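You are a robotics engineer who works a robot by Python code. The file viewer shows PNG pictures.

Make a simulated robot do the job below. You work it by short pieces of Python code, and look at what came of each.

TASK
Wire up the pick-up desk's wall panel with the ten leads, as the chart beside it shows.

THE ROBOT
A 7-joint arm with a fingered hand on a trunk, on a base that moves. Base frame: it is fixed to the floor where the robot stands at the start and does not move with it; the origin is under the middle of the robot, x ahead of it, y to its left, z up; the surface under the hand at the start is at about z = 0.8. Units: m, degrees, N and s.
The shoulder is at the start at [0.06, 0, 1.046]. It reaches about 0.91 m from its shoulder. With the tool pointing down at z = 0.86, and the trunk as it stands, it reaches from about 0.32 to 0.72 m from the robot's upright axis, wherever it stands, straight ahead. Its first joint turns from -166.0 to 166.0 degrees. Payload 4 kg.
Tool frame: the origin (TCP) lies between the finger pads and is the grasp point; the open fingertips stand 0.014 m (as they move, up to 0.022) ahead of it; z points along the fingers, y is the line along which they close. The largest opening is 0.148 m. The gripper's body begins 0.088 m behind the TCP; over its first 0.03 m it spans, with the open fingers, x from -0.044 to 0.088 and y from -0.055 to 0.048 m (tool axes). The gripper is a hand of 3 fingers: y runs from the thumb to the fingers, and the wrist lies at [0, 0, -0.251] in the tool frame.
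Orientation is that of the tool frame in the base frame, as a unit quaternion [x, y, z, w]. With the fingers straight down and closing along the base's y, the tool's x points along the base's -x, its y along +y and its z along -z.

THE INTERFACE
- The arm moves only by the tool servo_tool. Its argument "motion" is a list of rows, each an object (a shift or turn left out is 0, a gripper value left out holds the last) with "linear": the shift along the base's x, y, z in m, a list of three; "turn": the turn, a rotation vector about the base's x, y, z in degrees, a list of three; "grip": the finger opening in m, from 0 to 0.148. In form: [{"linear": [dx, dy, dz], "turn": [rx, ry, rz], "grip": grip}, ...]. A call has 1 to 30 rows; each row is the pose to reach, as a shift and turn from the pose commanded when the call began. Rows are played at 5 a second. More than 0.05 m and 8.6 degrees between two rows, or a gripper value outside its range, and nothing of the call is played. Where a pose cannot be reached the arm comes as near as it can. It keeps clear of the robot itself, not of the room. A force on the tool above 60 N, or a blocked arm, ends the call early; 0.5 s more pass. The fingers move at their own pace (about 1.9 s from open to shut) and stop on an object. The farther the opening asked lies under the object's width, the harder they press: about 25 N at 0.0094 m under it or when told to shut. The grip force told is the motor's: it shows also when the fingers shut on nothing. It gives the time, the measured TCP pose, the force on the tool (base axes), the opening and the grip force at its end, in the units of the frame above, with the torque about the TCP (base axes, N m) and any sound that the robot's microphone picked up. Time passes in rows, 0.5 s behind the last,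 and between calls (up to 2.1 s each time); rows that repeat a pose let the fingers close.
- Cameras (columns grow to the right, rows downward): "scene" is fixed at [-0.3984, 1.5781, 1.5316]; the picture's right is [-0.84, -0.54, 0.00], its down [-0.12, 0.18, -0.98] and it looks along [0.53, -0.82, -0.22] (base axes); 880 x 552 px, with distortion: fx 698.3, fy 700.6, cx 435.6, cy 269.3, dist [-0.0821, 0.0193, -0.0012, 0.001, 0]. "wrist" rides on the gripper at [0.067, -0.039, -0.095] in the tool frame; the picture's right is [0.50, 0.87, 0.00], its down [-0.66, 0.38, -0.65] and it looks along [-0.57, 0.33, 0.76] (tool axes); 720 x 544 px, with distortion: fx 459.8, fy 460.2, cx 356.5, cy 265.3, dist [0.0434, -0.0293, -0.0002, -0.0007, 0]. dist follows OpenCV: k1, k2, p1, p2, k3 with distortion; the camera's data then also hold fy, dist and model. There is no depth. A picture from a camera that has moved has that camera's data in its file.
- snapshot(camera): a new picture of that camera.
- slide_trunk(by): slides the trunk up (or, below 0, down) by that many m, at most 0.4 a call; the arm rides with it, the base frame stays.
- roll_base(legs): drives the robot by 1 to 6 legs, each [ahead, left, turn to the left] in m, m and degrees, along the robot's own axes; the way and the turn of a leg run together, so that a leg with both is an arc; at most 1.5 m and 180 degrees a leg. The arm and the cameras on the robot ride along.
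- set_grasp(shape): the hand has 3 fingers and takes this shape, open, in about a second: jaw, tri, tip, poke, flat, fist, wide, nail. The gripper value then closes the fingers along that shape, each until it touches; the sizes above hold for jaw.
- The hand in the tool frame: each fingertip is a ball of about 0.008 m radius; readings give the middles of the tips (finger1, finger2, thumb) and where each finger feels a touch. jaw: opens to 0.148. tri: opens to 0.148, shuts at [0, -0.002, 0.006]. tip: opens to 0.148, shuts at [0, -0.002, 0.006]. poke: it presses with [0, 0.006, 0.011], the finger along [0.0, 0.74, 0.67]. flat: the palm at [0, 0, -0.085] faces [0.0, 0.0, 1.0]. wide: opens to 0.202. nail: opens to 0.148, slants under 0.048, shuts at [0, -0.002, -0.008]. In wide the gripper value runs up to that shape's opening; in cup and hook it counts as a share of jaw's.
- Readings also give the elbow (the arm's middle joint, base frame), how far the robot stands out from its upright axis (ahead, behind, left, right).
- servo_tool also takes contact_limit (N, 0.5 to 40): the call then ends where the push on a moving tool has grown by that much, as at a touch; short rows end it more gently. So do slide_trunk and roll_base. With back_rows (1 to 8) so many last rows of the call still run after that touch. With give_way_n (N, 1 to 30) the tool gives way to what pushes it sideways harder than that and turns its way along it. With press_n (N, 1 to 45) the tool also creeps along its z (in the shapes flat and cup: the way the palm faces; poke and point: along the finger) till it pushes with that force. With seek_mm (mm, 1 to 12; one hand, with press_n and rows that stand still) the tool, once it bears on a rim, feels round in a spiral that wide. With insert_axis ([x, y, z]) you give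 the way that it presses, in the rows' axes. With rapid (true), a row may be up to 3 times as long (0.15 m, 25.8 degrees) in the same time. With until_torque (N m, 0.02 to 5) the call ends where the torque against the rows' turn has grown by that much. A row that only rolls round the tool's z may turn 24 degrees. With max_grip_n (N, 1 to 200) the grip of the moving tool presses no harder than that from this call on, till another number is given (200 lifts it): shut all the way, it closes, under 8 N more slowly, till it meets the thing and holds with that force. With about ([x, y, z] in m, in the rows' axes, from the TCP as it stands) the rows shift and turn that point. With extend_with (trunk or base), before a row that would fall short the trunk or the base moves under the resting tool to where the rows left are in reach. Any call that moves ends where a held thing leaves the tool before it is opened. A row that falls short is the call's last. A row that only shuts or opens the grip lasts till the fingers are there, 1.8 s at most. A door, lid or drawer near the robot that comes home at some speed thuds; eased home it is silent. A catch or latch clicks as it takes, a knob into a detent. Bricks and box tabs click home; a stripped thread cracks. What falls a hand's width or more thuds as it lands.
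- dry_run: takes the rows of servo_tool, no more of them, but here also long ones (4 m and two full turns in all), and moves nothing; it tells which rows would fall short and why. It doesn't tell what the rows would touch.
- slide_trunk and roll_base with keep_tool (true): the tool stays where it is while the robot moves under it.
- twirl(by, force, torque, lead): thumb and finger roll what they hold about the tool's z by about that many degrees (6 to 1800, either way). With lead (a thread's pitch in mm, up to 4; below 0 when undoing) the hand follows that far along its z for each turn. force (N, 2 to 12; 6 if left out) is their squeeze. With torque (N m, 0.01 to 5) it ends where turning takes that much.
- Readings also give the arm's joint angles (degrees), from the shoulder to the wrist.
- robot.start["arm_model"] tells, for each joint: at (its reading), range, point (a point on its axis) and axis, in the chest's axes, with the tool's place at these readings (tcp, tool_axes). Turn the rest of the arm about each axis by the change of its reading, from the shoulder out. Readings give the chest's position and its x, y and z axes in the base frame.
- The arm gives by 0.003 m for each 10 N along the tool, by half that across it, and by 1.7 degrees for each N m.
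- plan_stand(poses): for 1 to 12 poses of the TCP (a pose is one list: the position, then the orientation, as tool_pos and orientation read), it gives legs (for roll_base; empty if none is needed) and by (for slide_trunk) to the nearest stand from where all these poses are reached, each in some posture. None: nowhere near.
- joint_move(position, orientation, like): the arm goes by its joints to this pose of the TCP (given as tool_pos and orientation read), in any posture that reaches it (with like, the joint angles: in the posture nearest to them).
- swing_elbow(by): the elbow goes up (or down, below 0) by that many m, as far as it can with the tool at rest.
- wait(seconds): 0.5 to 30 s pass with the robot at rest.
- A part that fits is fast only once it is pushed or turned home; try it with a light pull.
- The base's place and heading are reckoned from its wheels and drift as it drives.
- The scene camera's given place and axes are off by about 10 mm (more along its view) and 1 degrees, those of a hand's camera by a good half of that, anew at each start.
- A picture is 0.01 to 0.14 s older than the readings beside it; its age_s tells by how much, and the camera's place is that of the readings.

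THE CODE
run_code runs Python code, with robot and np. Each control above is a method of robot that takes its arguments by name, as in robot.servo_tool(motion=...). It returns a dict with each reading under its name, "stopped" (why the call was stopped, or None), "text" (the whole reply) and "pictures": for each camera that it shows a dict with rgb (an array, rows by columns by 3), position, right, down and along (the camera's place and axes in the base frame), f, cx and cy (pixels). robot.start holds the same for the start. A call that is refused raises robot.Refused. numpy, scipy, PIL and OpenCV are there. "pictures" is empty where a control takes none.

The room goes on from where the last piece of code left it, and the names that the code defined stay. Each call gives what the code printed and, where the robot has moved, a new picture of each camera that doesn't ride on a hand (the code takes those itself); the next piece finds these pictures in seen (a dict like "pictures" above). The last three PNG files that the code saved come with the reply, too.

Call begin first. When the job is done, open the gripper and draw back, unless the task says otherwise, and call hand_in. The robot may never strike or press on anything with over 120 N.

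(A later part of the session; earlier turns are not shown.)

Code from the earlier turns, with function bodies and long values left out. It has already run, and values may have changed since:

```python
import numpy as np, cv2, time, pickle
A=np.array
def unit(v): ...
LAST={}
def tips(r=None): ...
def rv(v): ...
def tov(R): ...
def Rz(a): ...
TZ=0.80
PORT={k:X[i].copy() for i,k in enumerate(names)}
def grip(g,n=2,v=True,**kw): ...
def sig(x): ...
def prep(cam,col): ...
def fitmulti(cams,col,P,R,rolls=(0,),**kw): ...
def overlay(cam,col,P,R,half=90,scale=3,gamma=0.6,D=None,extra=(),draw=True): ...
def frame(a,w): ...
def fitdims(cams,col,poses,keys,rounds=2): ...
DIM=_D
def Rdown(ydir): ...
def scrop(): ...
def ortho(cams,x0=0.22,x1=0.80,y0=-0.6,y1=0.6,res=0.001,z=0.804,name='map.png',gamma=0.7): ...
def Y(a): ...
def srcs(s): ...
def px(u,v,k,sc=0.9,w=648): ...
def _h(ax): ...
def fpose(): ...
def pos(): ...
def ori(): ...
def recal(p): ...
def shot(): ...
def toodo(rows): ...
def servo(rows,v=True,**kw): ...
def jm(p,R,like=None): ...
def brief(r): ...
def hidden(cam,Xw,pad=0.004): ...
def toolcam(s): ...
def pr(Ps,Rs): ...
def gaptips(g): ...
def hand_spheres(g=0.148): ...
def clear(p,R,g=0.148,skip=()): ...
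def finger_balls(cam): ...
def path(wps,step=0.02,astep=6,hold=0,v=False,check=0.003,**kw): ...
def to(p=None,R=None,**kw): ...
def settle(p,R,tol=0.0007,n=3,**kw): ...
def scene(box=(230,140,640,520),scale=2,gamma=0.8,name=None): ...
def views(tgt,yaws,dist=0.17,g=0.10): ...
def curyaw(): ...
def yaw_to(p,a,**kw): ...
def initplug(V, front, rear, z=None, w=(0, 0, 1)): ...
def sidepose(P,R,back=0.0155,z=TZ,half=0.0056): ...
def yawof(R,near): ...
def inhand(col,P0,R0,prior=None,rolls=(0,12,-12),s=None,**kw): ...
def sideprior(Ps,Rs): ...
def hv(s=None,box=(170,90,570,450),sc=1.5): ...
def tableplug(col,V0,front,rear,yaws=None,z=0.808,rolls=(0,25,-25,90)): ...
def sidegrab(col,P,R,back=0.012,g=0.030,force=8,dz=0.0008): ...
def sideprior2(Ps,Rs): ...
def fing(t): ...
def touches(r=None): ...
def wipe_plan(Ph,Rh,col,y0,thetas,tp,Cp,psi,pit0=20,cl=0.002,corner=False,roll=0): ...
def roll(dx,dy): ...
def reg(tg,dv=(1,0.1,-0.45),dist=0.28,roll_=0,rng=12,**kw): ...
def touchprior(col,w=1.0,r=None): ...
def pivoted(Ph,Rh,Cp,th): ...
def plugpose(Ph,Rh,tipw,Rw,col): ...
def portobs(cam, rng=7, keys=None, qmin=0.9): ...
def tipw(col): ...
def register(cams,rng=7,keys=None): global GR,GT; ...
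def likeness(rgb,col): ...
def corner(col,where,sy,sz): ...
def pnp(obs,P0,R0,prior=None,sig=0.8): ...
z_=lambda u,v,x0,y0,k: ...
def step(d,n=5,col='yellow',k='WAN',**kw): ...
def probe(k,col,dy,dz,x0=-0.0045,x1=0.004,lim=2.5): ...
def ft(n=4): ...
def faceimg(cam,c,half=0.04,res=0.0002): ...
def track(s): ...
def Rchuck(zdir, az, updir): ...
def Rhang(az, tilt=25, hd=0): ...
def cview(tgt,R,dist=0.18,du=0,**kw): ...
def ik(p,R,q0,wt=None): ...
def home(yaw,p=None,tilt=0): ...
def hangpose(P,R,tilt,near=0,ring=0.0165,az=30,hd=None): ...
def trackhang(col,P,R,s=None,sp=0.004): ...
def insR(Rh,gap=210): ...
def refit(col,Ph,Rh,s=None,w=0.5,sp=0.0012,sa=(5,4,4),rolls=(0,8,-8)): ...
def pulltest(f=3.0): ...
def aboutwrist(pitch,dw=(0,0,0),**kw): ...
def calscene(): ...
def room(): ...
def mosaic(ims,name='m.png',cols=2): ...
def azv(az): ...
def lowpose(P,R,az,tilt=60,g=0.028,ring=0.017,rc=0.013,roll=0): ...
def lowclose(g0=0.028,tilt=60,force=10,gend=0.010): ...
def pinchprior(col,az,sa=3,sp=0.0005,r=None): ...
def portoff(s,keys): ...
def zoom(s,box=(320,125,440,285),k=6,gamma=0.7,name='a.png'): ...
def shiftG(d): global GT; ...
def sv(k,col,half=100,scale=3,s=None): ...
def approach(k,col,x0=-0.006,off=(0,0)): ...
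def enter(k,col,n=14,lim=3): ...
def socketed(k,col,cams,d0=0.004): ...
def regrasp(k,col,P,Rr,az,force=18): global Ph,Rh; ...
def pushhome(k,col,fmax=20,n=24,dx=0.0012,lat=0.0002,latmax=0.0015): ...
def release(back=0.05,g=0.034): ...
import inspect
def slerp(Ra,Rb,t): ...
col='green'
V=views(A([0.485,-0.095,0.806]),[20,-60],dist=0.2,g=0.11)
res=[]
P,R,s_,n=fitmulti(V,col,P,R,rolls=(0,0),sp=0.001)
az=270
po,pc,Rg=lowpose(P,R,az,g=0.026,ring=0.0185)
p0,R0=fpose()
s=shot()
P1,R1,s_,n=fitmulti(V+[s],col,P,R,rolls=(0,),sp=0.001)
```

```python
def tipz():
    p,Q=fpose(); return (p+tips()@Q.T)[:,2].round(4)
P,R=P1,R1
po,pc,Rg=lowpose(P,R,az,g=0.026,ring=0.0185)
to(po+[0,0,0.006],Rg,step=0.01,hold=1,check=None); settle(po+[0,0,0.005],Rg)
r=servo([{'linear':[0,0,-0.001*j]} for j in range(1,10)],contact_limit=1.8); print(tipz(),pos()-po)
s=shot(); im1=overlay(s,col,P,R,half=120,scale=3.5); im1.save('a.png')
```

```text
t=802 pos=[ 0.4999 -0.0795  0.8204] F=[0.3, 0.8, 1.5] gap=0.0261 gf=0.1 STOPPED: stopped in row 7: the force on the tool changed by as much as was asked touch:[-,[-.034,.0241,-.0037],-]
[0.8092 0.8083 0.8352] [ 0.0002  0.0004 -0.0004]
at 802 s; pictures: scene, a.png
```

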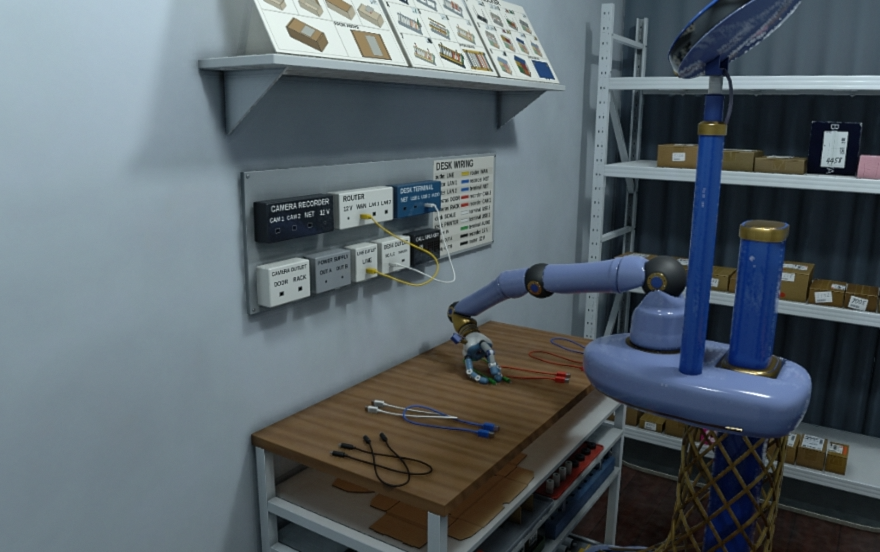

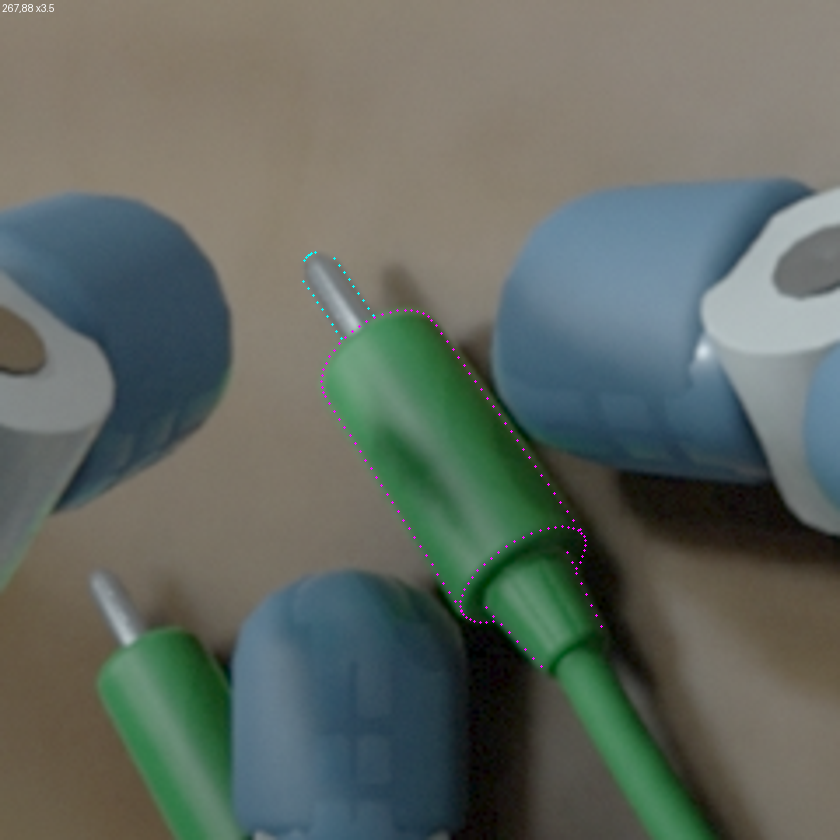

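```python
lowclose(g0=0.026,force=8,gend=0.008); print(tipz())
s=shot(); im1=overlay(s,col,P,R,half=100,scale=3.5)
grip(0,n=3,max_grip_n=10); print(tipz())
s=shot(); im2=overlay(s,col,P,R,half=100,scale=3.5)
to(pos()+[0,0,0.025],step=0.005,hold=2,check=None,v=True)
s=shot(); im3=zoom(s,(300,100,470,300),3.5,name=None)
mosaic([im1,im2,im3],cols=3)
```

```text
t=804 pos=[ 0.4995 -0.08    0.8172] F=[0.0, -0.7, -0.2] gap=0.0130 gf=8.1 touch:[[.0061,.0057,.0052],[-.0056,.0039,.0038],-]
[[0.0114, 0.0027, 0.0038], [-0.0112, 0.0034, 0.0036], [-0.0002, -0.0075, 0.0016]]
[0.813  0.8125 0.8229]
t=805 pos=[ 0.4995 -0.08    0.8172] F=[0.16, -0.15, 0.14] gap=0.0137 gf=10.5 touch:[[.0065,.0046,.0053],[-.0048,.0031,.005],[.0,-.0008,.0041]]
[0.813  0.814  0.8218]
t=807 pos=[ 0.5    -0.0806  0.8423] F=[-0.34, 0.15, 0.29] gap=0.0132 gf=9.8 touch:[[.006,.004,.0045],[-.0044,.0045,.0043],[.0009,-.0011,.0037]]
at 807 s; pictures: scene, m.png
```

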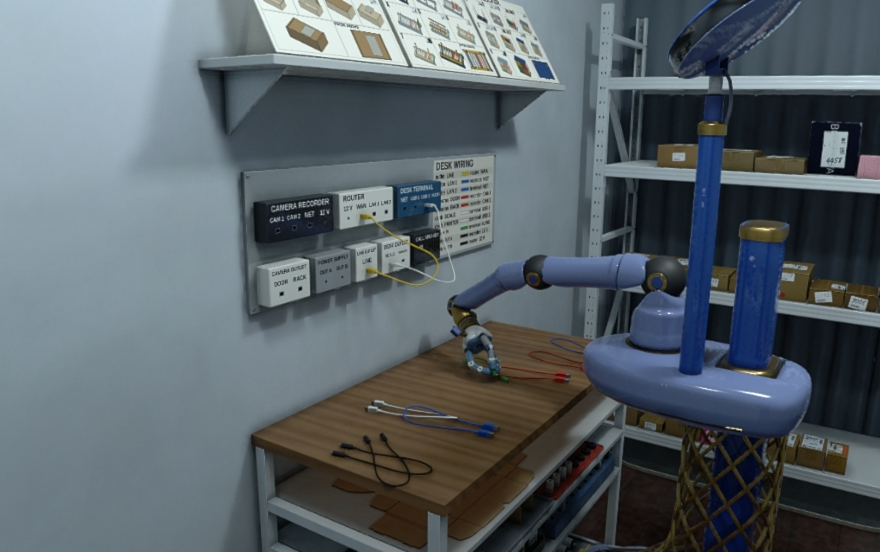

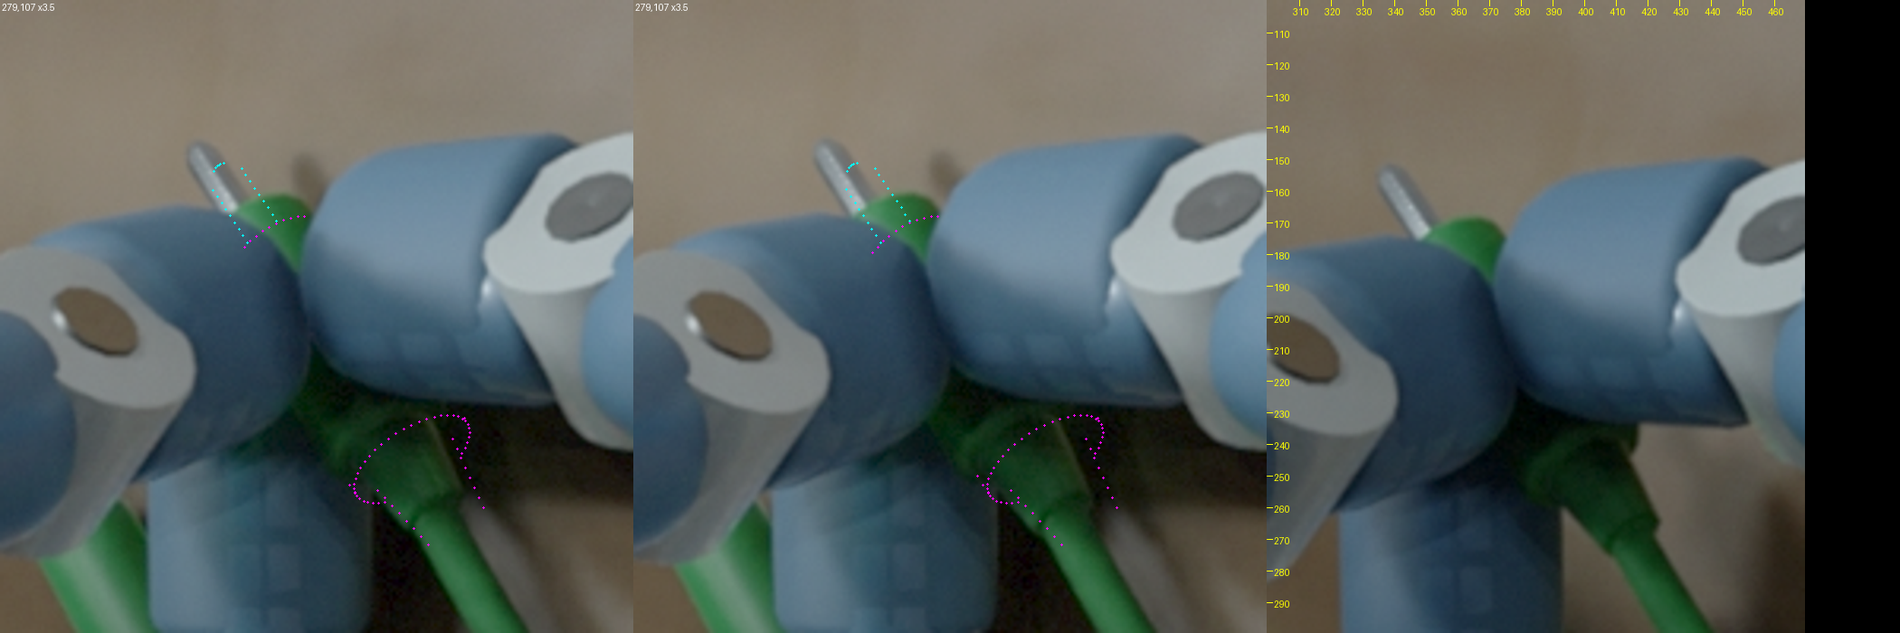

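```python
c=toolcam(s)
Ph0=Rg.T@(P+[0,0,0.004]-A([0.4995,-0.08,0.8172])); Rh0=Rg.T@R; print(Ph0,Rh0[:,0])
Ph,Rh,s_,n=fitmulti([c],col,Ph0,Rh0,rolls=(0,0,0),prior=pinchprior(col,az),sp=0.0015,sa=(2,4,4)); print(Ph,Rh[:,0],s_/n)
overlay(c,col,Ph,Rh,half=85,scale=5).save('a.png')
```

```text
[ 0.0002 -0.0037  0.0209] [-0.     -0.5028  0.8644]
[ 0.0003 -0.004   0.0219] [-0.0201 -0.4917  0.8705] 0.5431018117573535
at 807 s; pictures: a.png
```

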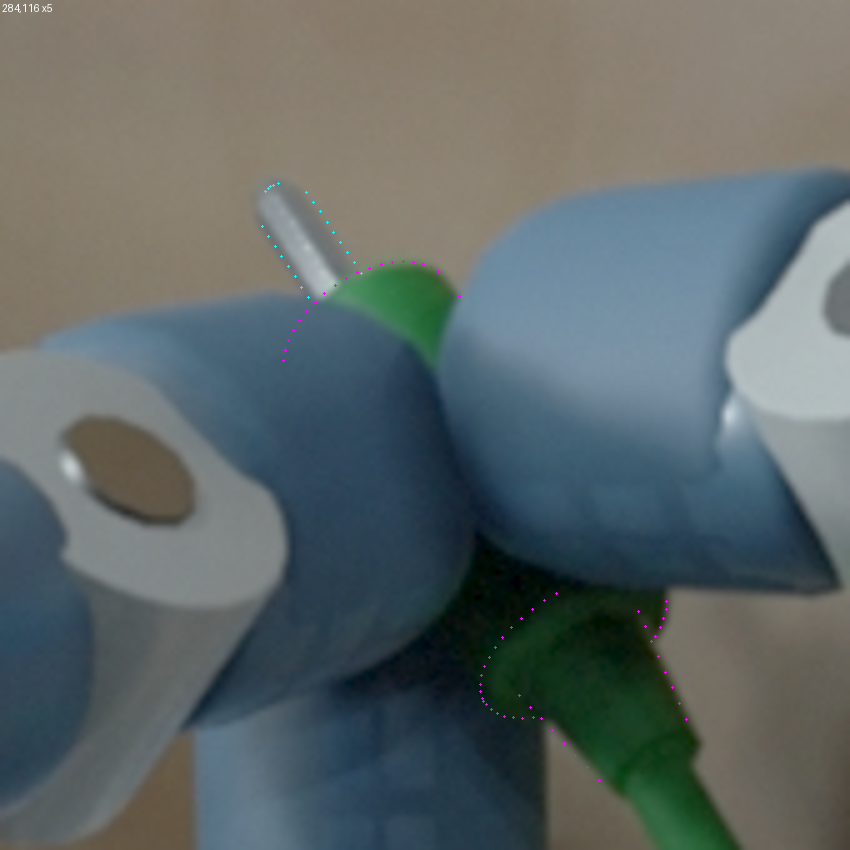

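```python
def Rround(Rh,az,phi):
    # tool orientation that lays the plug along +x with finger az at phi degrees right of top
    u=A([0,-np.sin(np.radians(phi)),np.cos(np.radians(phi))]); return frame([1,0,0],u)@frame(Rh[:,0],azv(az)).T
def downfrom(R):
    z=R[:,2]; ax=np.cross(z,[0,0,-1.]); return rv(unit(ax)*np.degrees(np.arccos(-z[2])))@R
def carry(pf,Rf,pm,dyaw_sign,lift=0.08,go=True,**kw):
    p0,R0=fpose(); D0,D1=downfrom(R0),downfrom(Rf); a=tov(D1@D0.T)[2]
    if a*dyaw_sign<0 and abs(a)>20: a+=360*dyaw_sign
    print('yaw by',round(a)); pm=A(pm); pl=p0+[0,0,lift]; pv=A([pm[0],pm[1],p0[2]+lift+0.06])
    wps=[(pl,slerp(R0,D0,0.3)),(pv,D0)]+[(pv+(pm-pv)*k/4,Rz(a*k/4)@D0) for k in range(1,5)]
    wps+=[(A([0.5*(pm[0]+pf[0])-0.02,0.5*(pm[1]+pf[1]),pf[2]]),slerp(D1,Rf,0.6)),(pf,Rf)]
    return path(wps,hold=2,v=True,**{'contact_limit':5,**kw})
K='AUDIO'
grip(0,n=1,max_grip_n=12,v=False)
Rt=Rround(Rh,az,40); Rw=Rt@Rh
pf,Rf=plugpose(Ph,Rh,PORT[K]+[-0.03,0,0],Rw,col); print(pf)
r=carry(pf,Rf,[0.48,-0.18,1.15],+1); print(LAST['joint angles'])
s=shot()
mosaic([hv(s,(0,0,720,544),1.2),scene((330,150,660,420),2.8)])
```

```text
[ 0.6831 -0.1666  1.2855]
yaw by 189
t=836 pos=[ 0.6818 -0.1653  1.2857] F=[0.33, 0.21, -0.23] gap=0.0119 gf=12.3 touch:[[.0054,.0028,.0107],[-.0053,.0045,.0102],-]
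[73.0, 36.6, 85.8, 100.3, -37.4, 12.4, -136.7]
at 836 s; pictures: scene, m.png
```

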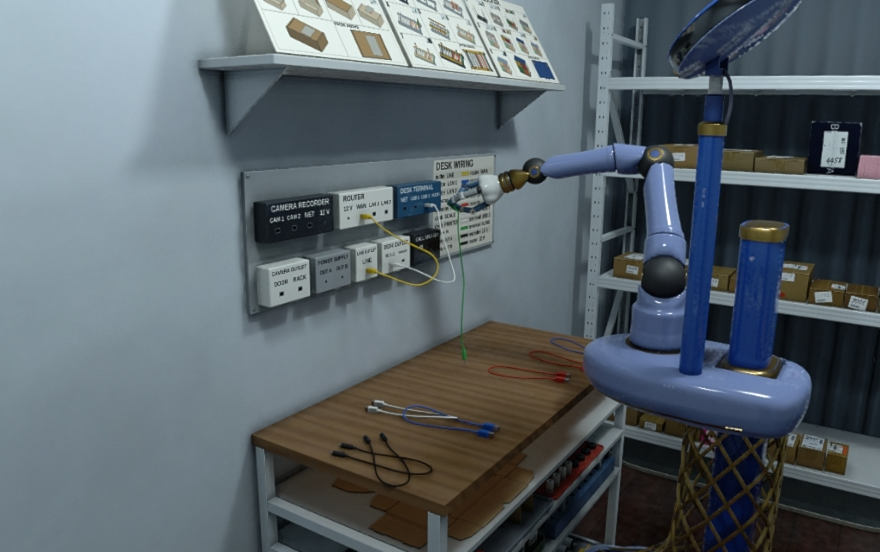

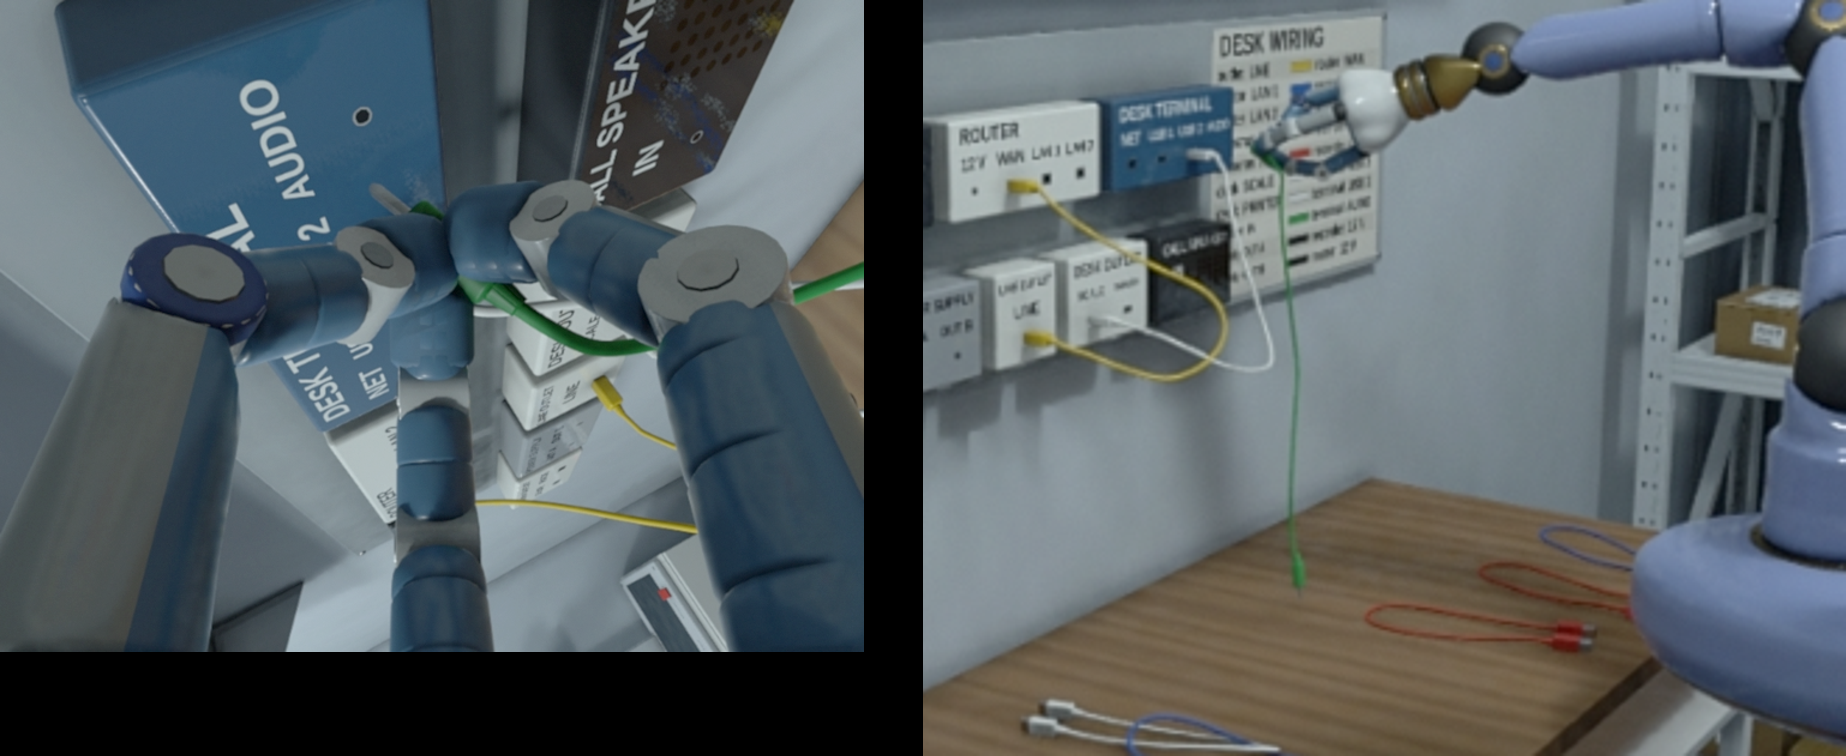

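```python
c=toolcam(s); print(tips())
best=[]
for ang in (35,45,55,65):
    a=A([0,-np.sin(np.radians(ang)),np.cos(np.radians(ang))]); C=A([0,0.004,0.011])
    o=fitmulti([c],col,C+0.017*a,frame(a,[1,0,0]),rolls=(0,0),prior=pinchprior(col,az),sp=0.002,sa=(2,5,5)); best.append(o); print(o[0],o[1][:,0],o[2]/o[3])
o=max(best,key=lambda o:o[2])
mosaic([overlay(c,col,o[0],o[1],half=85,scale=5),zoom(s,(295,130,465,300),5,name=None)])
```

```text
[[ 0.0102  0.0024  0.0027]
 [-0.0097  0.002   0.0039]
 [ 0.0001 -0.0051  0.0006]]
[-0.0009 -0.0082  0.0202] [-0.0498 -0.8389  0.5419] 0.5927220529922056
[-0.0009 -0.0082  0.0202] [-0.0493 -0.8398  0.5407] 0.5966242226210553
[-0.0009 -0.0082  0.0202] [-0.0491 -0.8402  0.54  ] 0.596237063283267
[-0.0009 -0.0082  0.0202] [-0.0484 -0.84    0.5404] 0.5960021904701225
at 836 s; pictures: m.png
```

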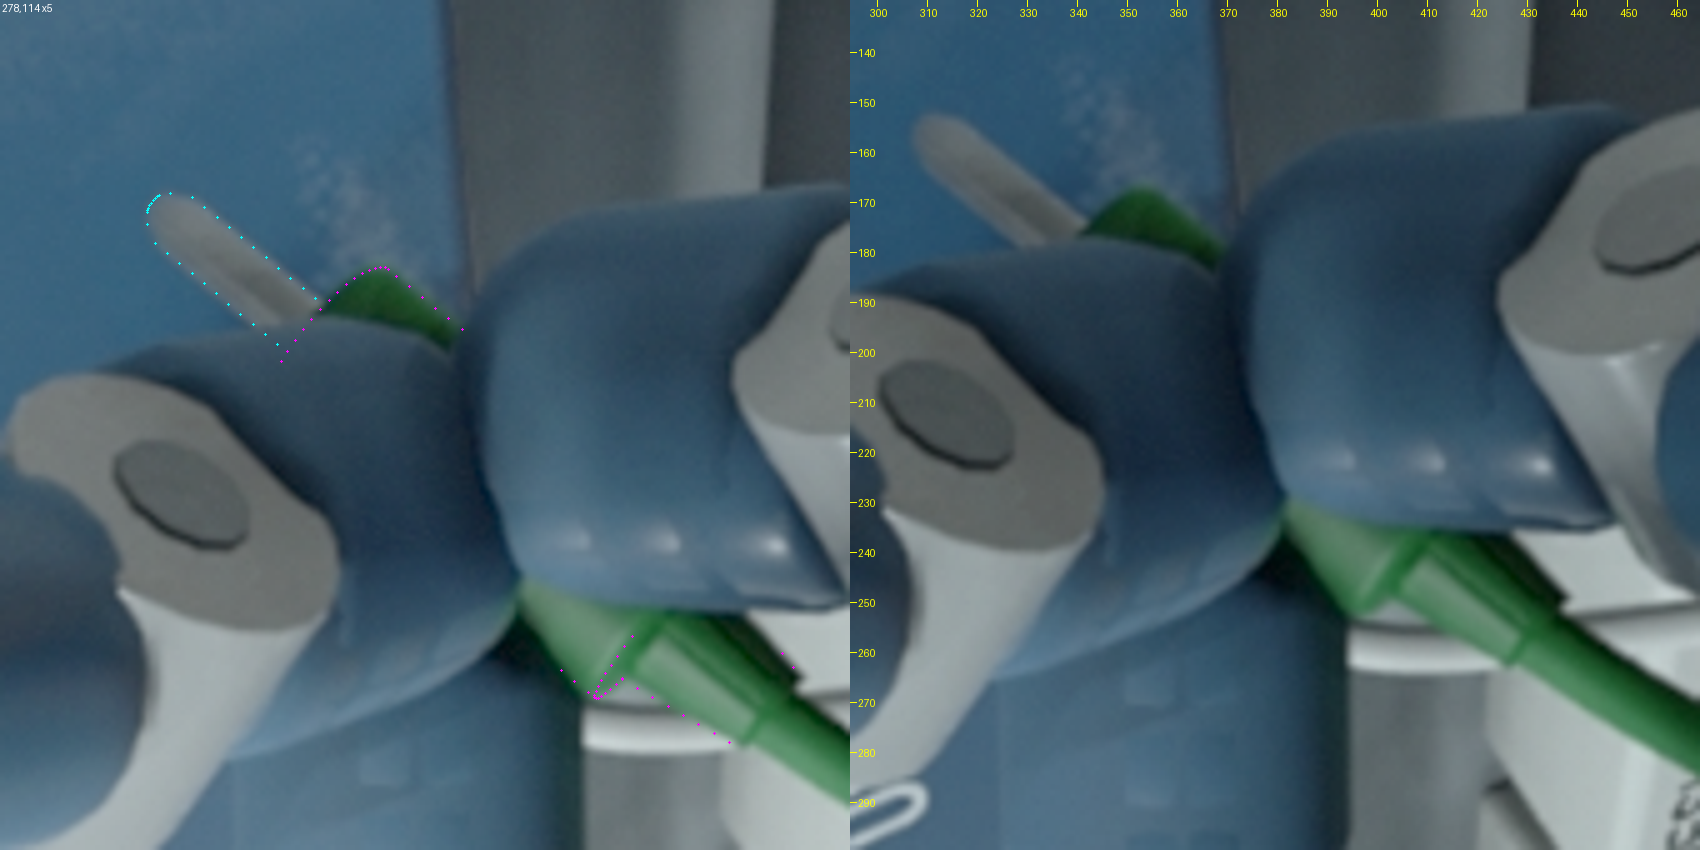

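```python
Ph,Rh=o[0],o[1]
p0,R0=fpose(); hd_=A([np.cos(np.radians(-60)),np.sin(np.radians(-60)),0])
Rl=frame(hd_,[0,0,1])@frame(Rh[:,0],azv(270)).T
wps=[(A([0.65,-0.19,1.22]),slerp(R0,Rl,0.2)),(A([0.63,-0.27,1.05]),slerp(R0,Rl,0.7)),(A([0.63,-0.36,0.92]),Rl),(A([0.63,-0.40,0.85]),Rl)]
path(wps,step=0.03,astep=7,v=True,max_grip_n=9)
r=to(A([0.63,-0.40,0.812]),Rl,step=0.004,check=None,contact_limit=2,v=True); print(tipz())
s=shot()
mosaic([hv(s,(0,0,720,544),1.2),scene((330,150,660,420),2.8)])
```

```text
t=841 pos=[ 0.6299 -0.3221  0.9734] F=[-1.3, -0.8, -0.5] gap=0.0131 gf=9.1 STOPPED: stopped in row 15: the held thing left the tool touch:[[.0064,.004,.01],[-.0048,.0041,.01],-]
Traceback (most recent call last):
  File "code128", line 5, in <module>
    path(wps,step=0.03,astep=7,v=True,max_grip_n=9)
    ~~~~^^^^^^^^^^^^^^^^^^^^^^^^^^^^^^^^^^^^^^^^^^^
RuntimeError: stopped
at 841 s; pictures: scene
```

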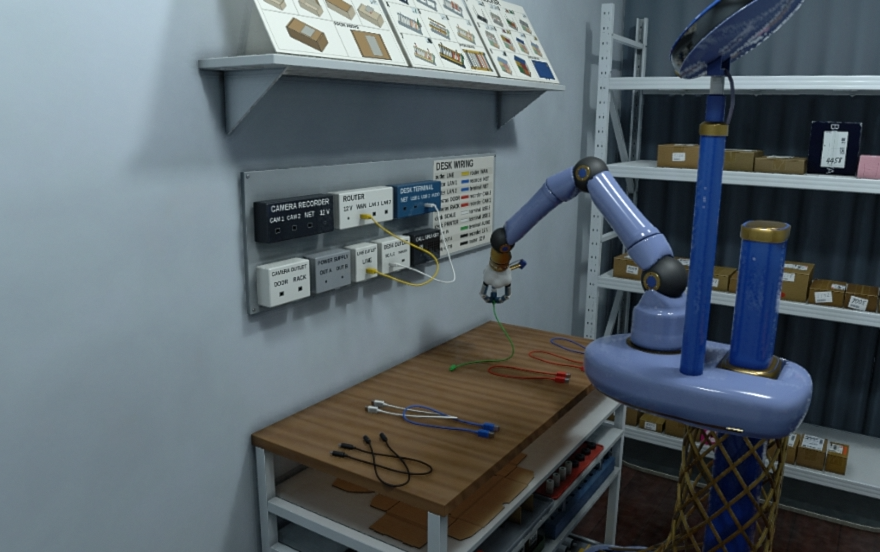

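```python
s=shot(); im0=hv(s)
try:
    path([(A([0.63,-0.36,0.92]),Rl),(A([0.63,-0.40,0.85]),Rl)],step=0.02,astep=5,v=True)
    r=to(A([0.63,-0.40,0.812]),Rl,step=0.004,check=None,contact_limit=2,v=True); print(tipz())
except Exception as e: print(e)
s=shot()
mosaic([im0,hv(s),scene((330,150,660,420),2.8)])
```

```text
t=846 pos=[ 0.6311 -0.3997  0.8496] F=[0.1, 1.3, -1.3] gap=0.0131 gf=9.5 touch:[[.0058,.004,.0099],[-.0044,.0038,.0099],-]
t=848 pos=[ 0.6297 -0.4     0.8179] F=[0.0, 0.2, -0.6] gap=0.0135 gf=9.0 STOPPED: stopped in row 10: the force on the tool changed by as much as was asked touch:[[.0065,.0042,.0099],[-.0047,.0034,.0082],-]
[0.8147 0.8135 0.8206]
at 848 s; pictures: scene, m.png
```

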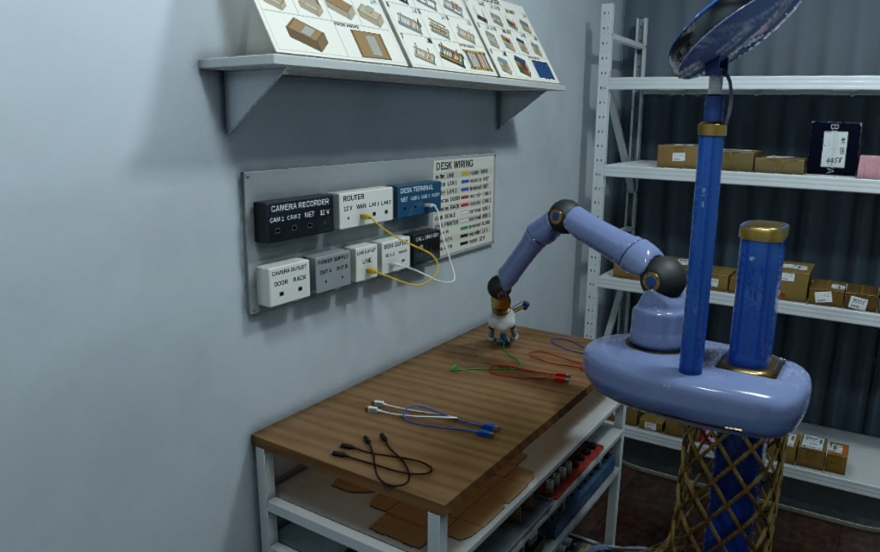

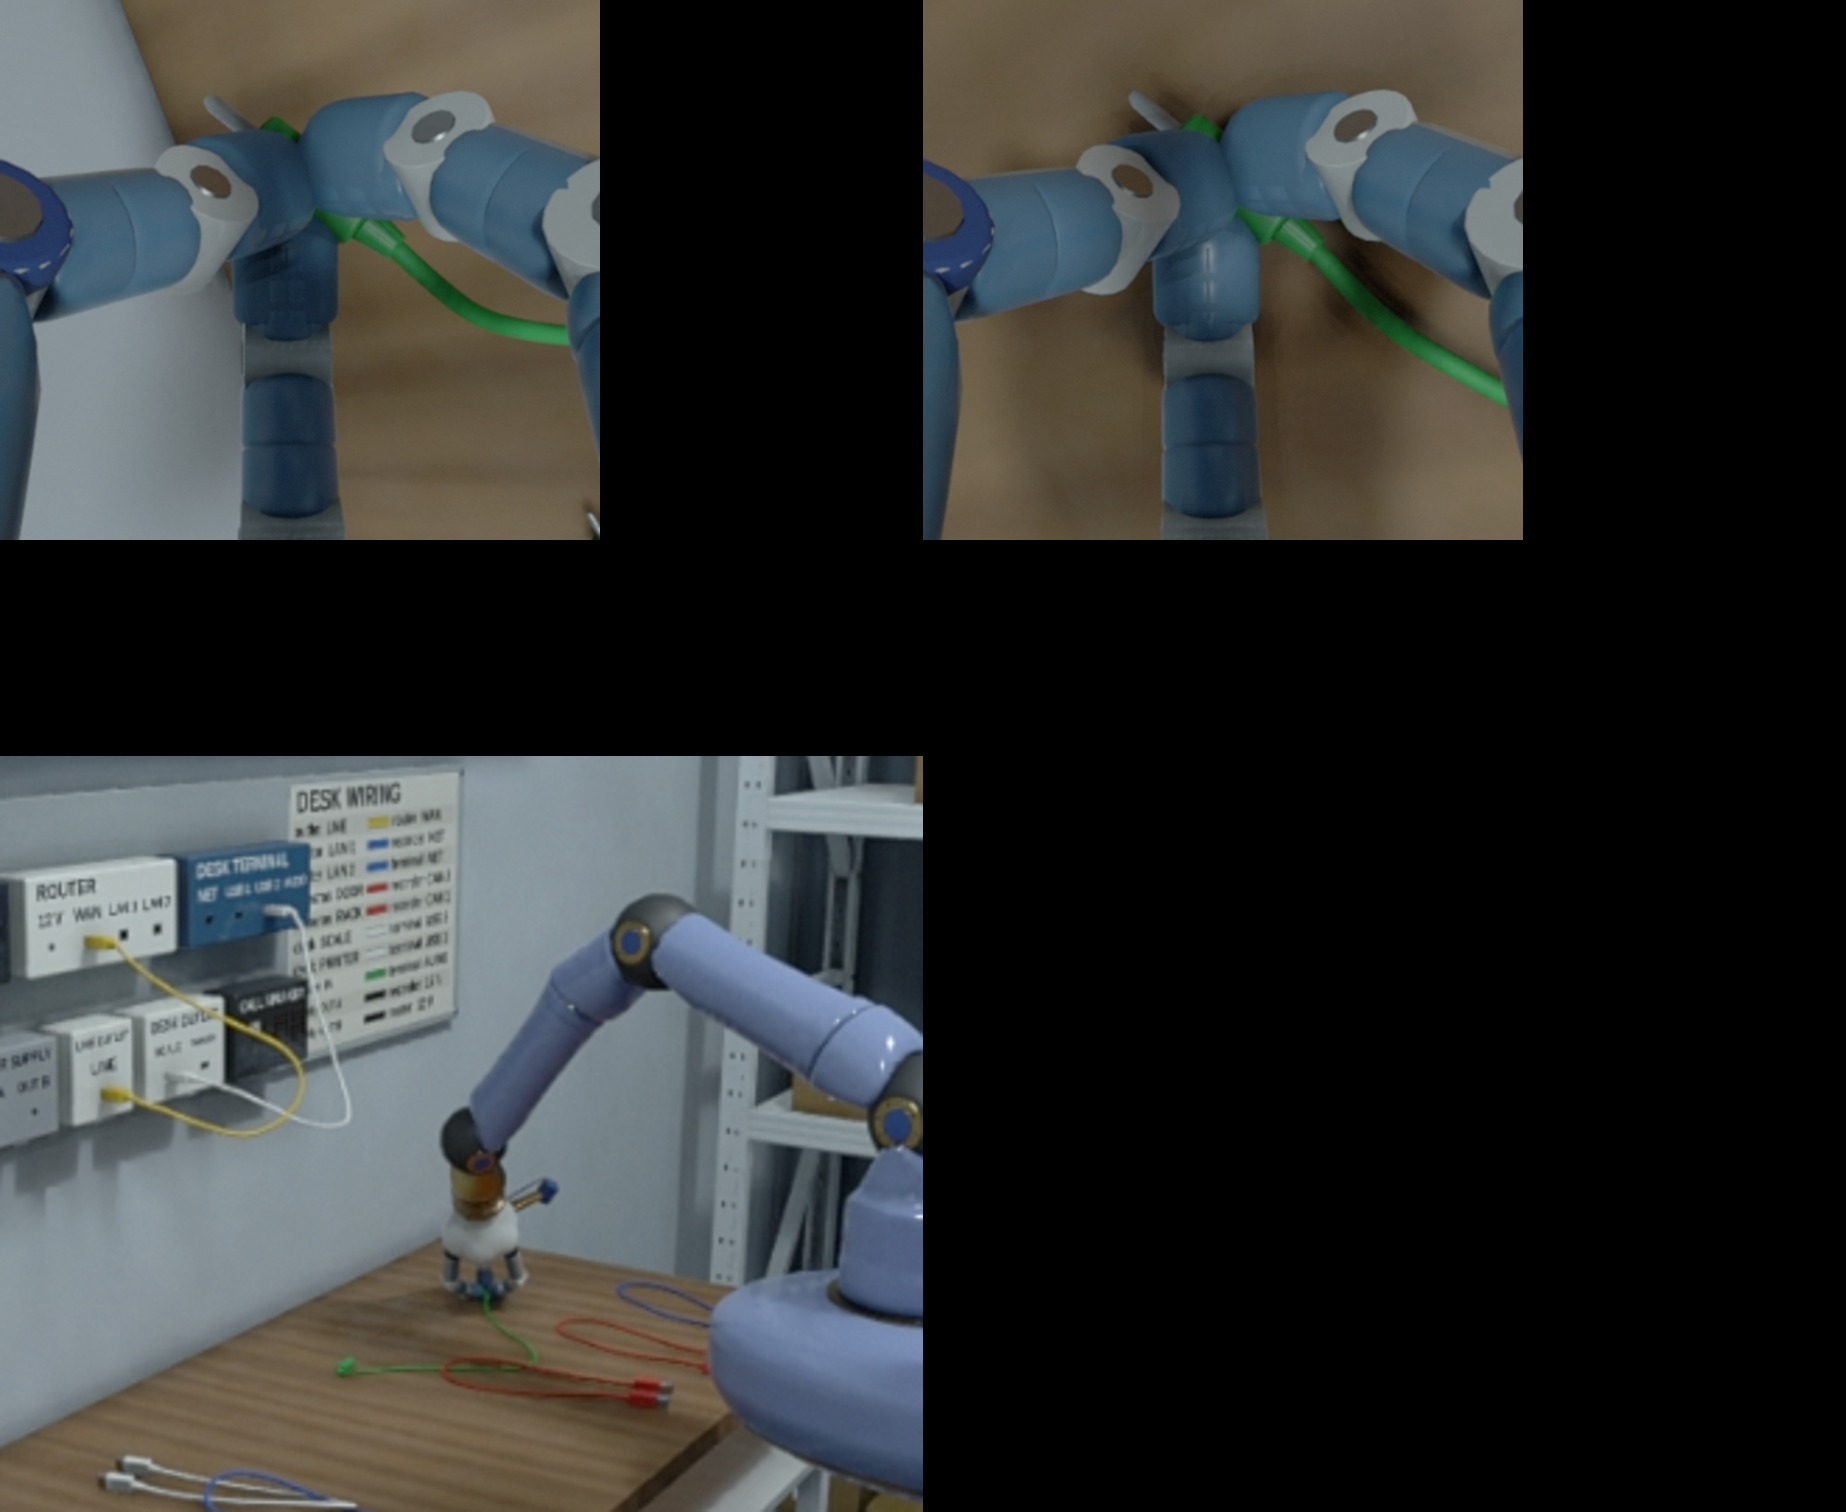

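```python
p,Q=fpose(); P=p+Q@Ph; R=Q@Rh; print(P,R[:,0])
grip(0.03,n=1,v=False)
to(pos()+[0,0,0.03],step=0.01,hold=2,check=None)
s0=shot()
P[2]=0.8058; R=frame([R[0,0],R[1,0],0],[0,0,1])
po,pc,Rg=lowpose(P,R,az,g=0.026,ring=0.0185)
to(po+[0,0,0.02],Rg,hold=2,grip=0.04)
s1=shot()
P1,R1,s_,n=fitmulti([s0,s1],col,P,R,rolls=(0,0,0),sp=0.003,sa=(2,10,10)); print(P1,R1[:,0],s_/n)
mosaic([overlay(v,col,P1,R1,half=120,scale=3) for v in (s0,s1)])
```

```text
[ 0.6378 -0.416   0.8053] [ 0.4994 -0.8664  0.0012]
[ 0.6393 -0.4143  0.8061] [ 0.5486 -0.8107 -0.2045] 0.7389644165725022
at 853 s; pictures: scene, m.png
```

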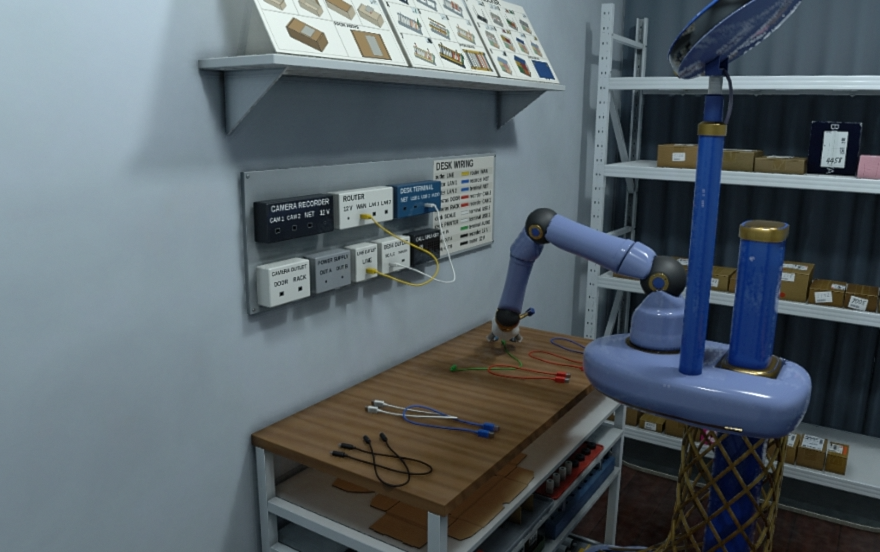

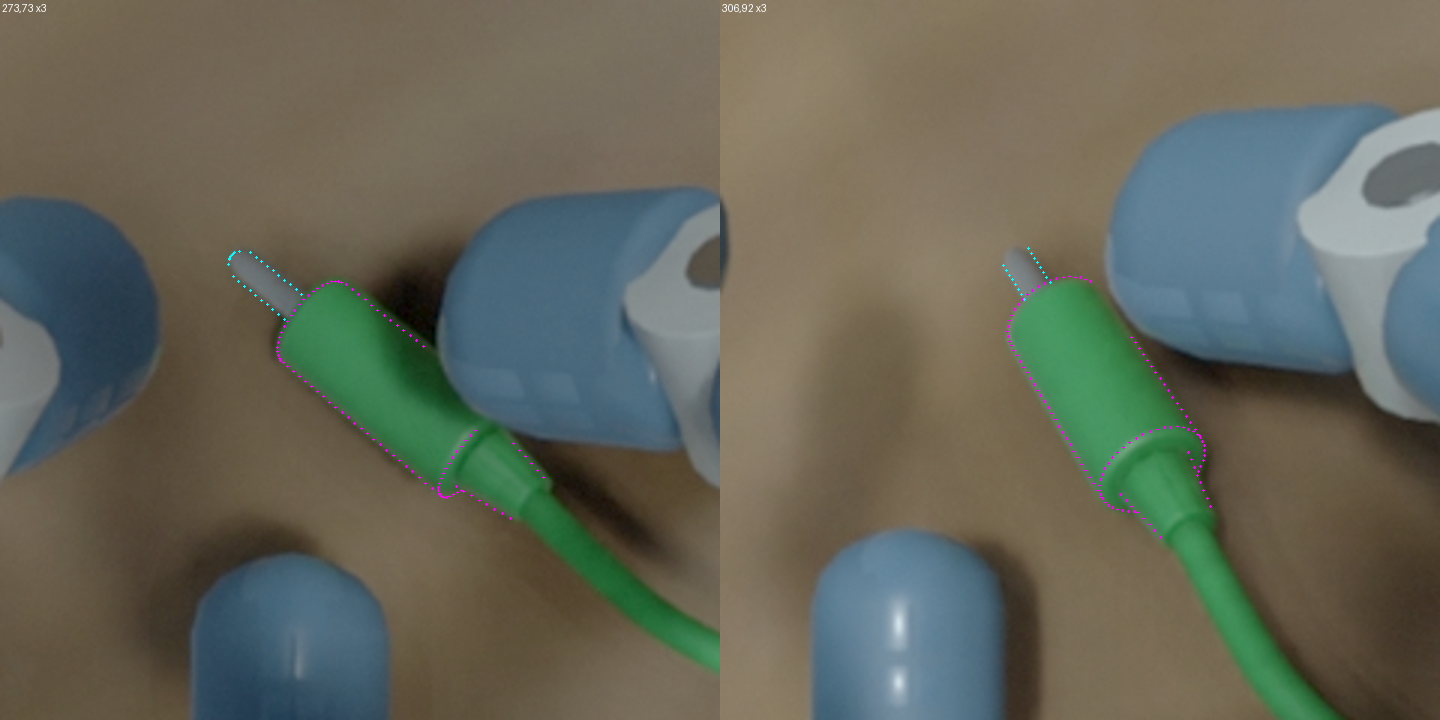

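```python
def lowgrab(P,R,az,ring=0.0185,g0=0.026,force=9,gs=(0.021,0.016,0.012,0.008,0.004,0.0),tilt=60):
    po,pc,Rg=lowpose(P,R,az,g=g0,ring=ring,tilt=tilt); low=[i for i in range(3) if i!={30:0,150:1,270:2}[az]]
    to(po+[0,0,0.007],Rg,step=0.01,hold=1,check=None,grip=g0); settle(po+[0,0,0.005],Rg)
    servo([{'linear':[0,0,-0.001*j]} for j in range(1,9)],contact_limit=1.8); z0=tipz()[low].mean(); print('tips',tipz(),'off',((pos()-po)*1000).round(1))
    for g in gs:
        e=tipz()[low].mean()-z0; dz=-np.clip(0.0009+0.6*e,0,0.0025)
        r=servo([{'linear':[0,0,dz],'grip':g}]*3,max_grip_n=force,v=False); print(g,tipz(),'Fz %.1f gf %.1f'%(r['mean force'][2],r['grip_force'] if 'grip_force' in r else -1),[t is not None for t in touches()])
    print(brief(LAST)); print(tips().round(4).tolist())
P,R=P1,R1
print([k for k in LAST if 'grip' in k])
lowgrab(P,R,az)
s=shot(); im1=overlay(s,col,P,R,half=100,scale=3.5)
to(pos()+[0,0,0.02],step=0.005,hold=2,check=None,v=True); print(tips().round(4).tolist())
s=shot(); im3=zoom(s,(300,100,470,300),3.5,name=None)
mosaic([im1,im3])
```

```text
['gripper_force']
t=858 pos=[ 0.6275 -0.3974  0.8201] F=[0.4, -0.4, 1.6] gap=0.0265 gf=0.1 STOPPED: stopped in row 8: the force on the tool changed by as much as was asked touch:[[.0319,.0259,-.0041],[-.0208,.0168,.0112],-]
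tips [0.8081 0.8085 0.8353] off [-0.9  0.7 -0.7]
0.021 [0.8092 0.8083 0.8318] Fz 1.1 gf -1.0 [True, True, False]
0.016 [0.8136 0.8135 0.827 ] Fz -0.2 gf -1.0 [True, True, True]
t=861 pos=[ 0.6275 -0.3986  0.8182] F=[0.3, 0.4, 0.8] gap=0.0159 gf=9.0 STOPPED: stopped in row 2: the held thing left the tool touch:[[.0057,.0026,.0038],[-.0057,.0034,.004],[-.0016,-.0047,.0047]]
Traceback (most recent call last):
  File "code131", line 11, in <module>
    lowgrab(P,R,az)
    ~~~~~~~^^^^^^^^
  File "code131", line 7, in lowgrab
    r=servo([{'linear':[0,0,dz],'grip':g}]*3,max_grip_n=force,v=False); print(g,tipz(),'Fz %.1f gf %.1f'%(r['mean force'][2],r['grip_force'] if 'grip_force' in r else -1),[t is not None for t in touches()])
                                                                                                          ~^^^^^^^^^^^^^^
KeyError: 'mean force'
at 861 s; pictures: scene
```

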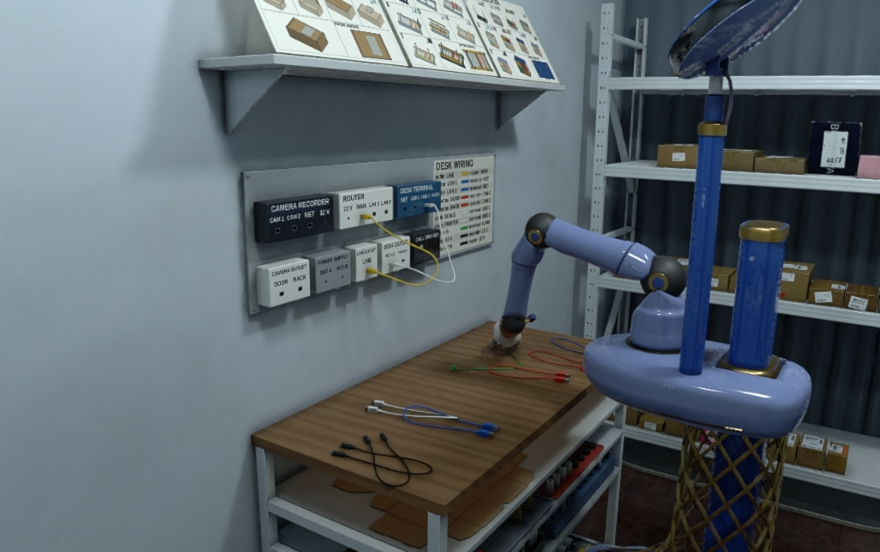

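```python
grip(0,n=1,max_grip_n=9); print(tips().round(4).tolist())
to(pos()+[0,0,0.02],step=0.005,hold=2,check=None,v=True); print(tips().round(4).tolist())
s=shot(); c=toolcam(s)
def fitlow(col,az,s,angs=(5,18,30),C=(0.001,0.004),ring=0.0185,rolls=(0,0)):
    c=toolcam(s); e=azv(az); out=[]
    for ang in angs:
        a=e*np.sin(np.radians(ang))+A([0,0,np.cos(np.radians(ang))]); C0=-e*C[0]+[0,0,C[1]]
        out.append(fitmulti([c],col,C0+ring*a,frame(a,np.cross(e,[0,0,1.])),rolls=rolls,prior=pinchprior(col,az),sp=0.002,sa=(3,5,5)))
    o=max(out,key=lambda o:o[2]); print('in hand',o[0],o[1][:,0].round(3),o[1][:,1].round(3),[round(x[2]/x[3],2) for x in out]); return o[0],o[1],c
Ph,Rh,c=fitlow(col,az,s)
mosaic([overlay(c,col,Ph,Rh,half=85,scale=4),zoom(s,(295,120,465,290),4,name=None)])
```

```text
t=862 pos=[ 0.6275 -0.3986  0.8183] F=[-0.02, 0.04, 0.35] gap=0.0155 gf=8.7 touch:[[.0057,.0028,.0041],[-.0054,.0035,.0037],[-.001,-.0038,.0044]]
[[0.0112, 0.0036, 0.0042], [-0.0121, 0.0041, 0.0037], [0.0003, -0.0092, 0.0029]]
t=863 pos=[ 0.6277 -0.399   0.8378] F=[0.03, 0.02, -0.36] gap=0.0150 gf=9.4 touch:[[.0052,.0039,.0039],[-.0054,.0028,.0037],[-.0006,-.0023,.005]]
[[0.0112, 0.0036, 0.0042], [-0.0121, 0.0041, 0.0037], [0.0003, -0.0092, 0.0029]]
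in hand [-0.0008 -0.0022  0.0232] [-0.022 -0.265  0.964] [-1.     0.004 -0.022] [0.62, 0.62, 0.62]
at 863 s; pictures: scene, m.png
```

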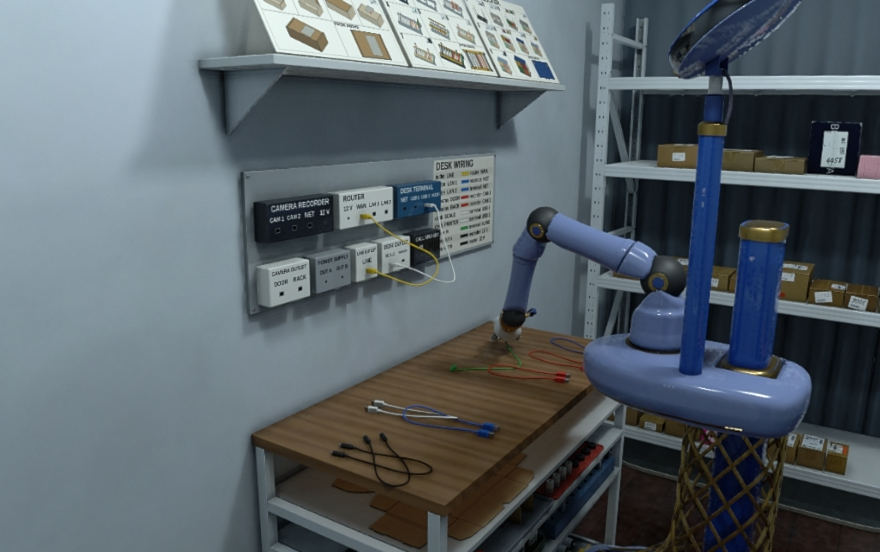

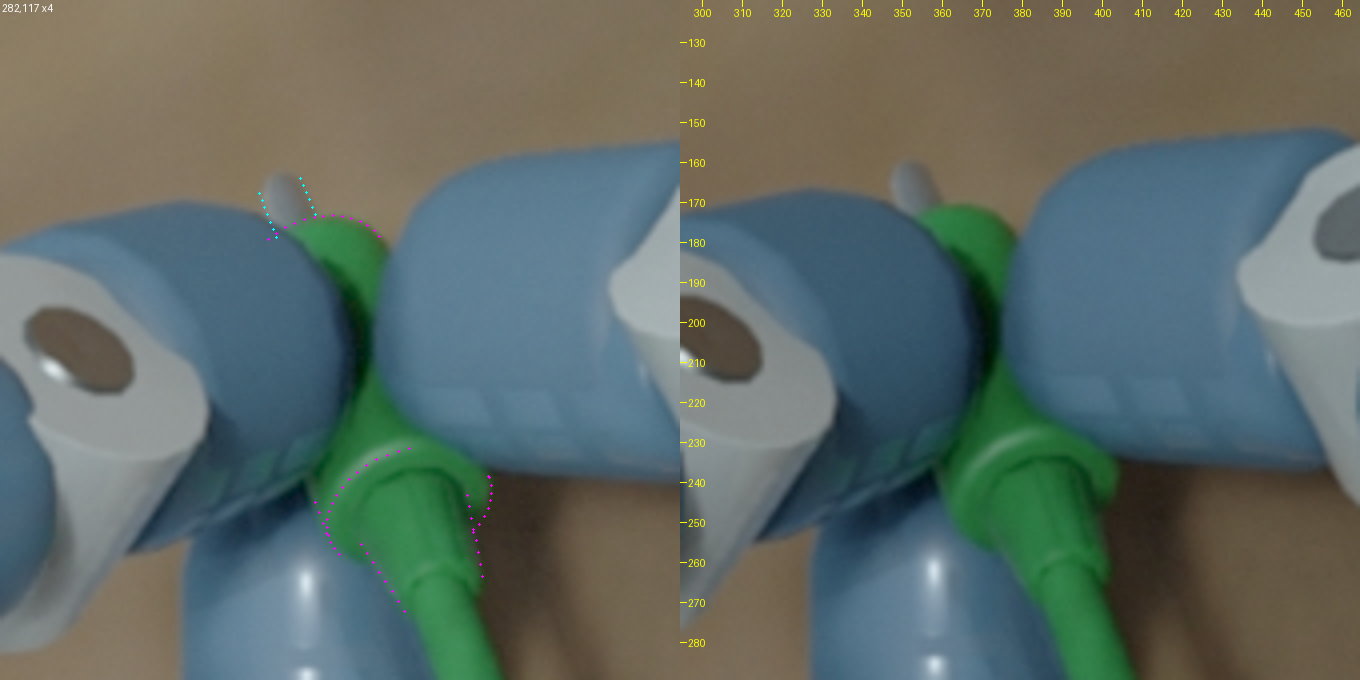

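```python
Rt=Rround(Rh,az,40); Rw=Rt@Rh
pf,Rf=plugpose(Ph,Rh,PORT[K]+[-0.025,0,0],Rw,col); p0,R0=fpose()
def gopath(wps,**kw):
    # runs a path; goes on after a 'left the tool' flag while fingers still feel the plug
    try: return path(wps,**kw)
    except RuntimeError as e:
        print('!!',e,brief(LAST)); return LAST
r=gopath([(A([0.62,-0.36,0.95]),R0),(A([0.60,-0.26,1.15]),slerp(R0,Rf,0.5)),(A([0.63,-0.19,1.28]),Rf),(pf,Rf)],step=0.025,astep=6,hold=3,v=True); print(LAST['joint angles'])
s=shot(); Ph,Rh,c=fitlow(col,az,s,angs=(15,30,45))
d=portoff(s,[K])
mosaic([overlay(c,col,Ph,Rh,half=110,scale=3.5),scene((330,150,660,420),2.8)])
```

```text
t=869 pos=[ 0.6866 -0.1637  1.2835] F=[0.44, 0.27, -0.54] gap=0.0140 gf=9.3 touch:[[.0056,.0041,.0038],[-.0064,.0038,.0041],[-.0001,-.0038,.0052]]
[72.1, 34.6, 84.6, 111.0, -150.4, 17.2, -21.3]
in hand [-0.001  -0.0018  0.0246] [-0.039 -0.261  0.964] [-0.999  0.01  -0.038] [0.62, 0.61, 0.61]
port offsets {'AUDIO': array([0.8, 0.1])}
at 871 s; pictures: scene, m.png
```

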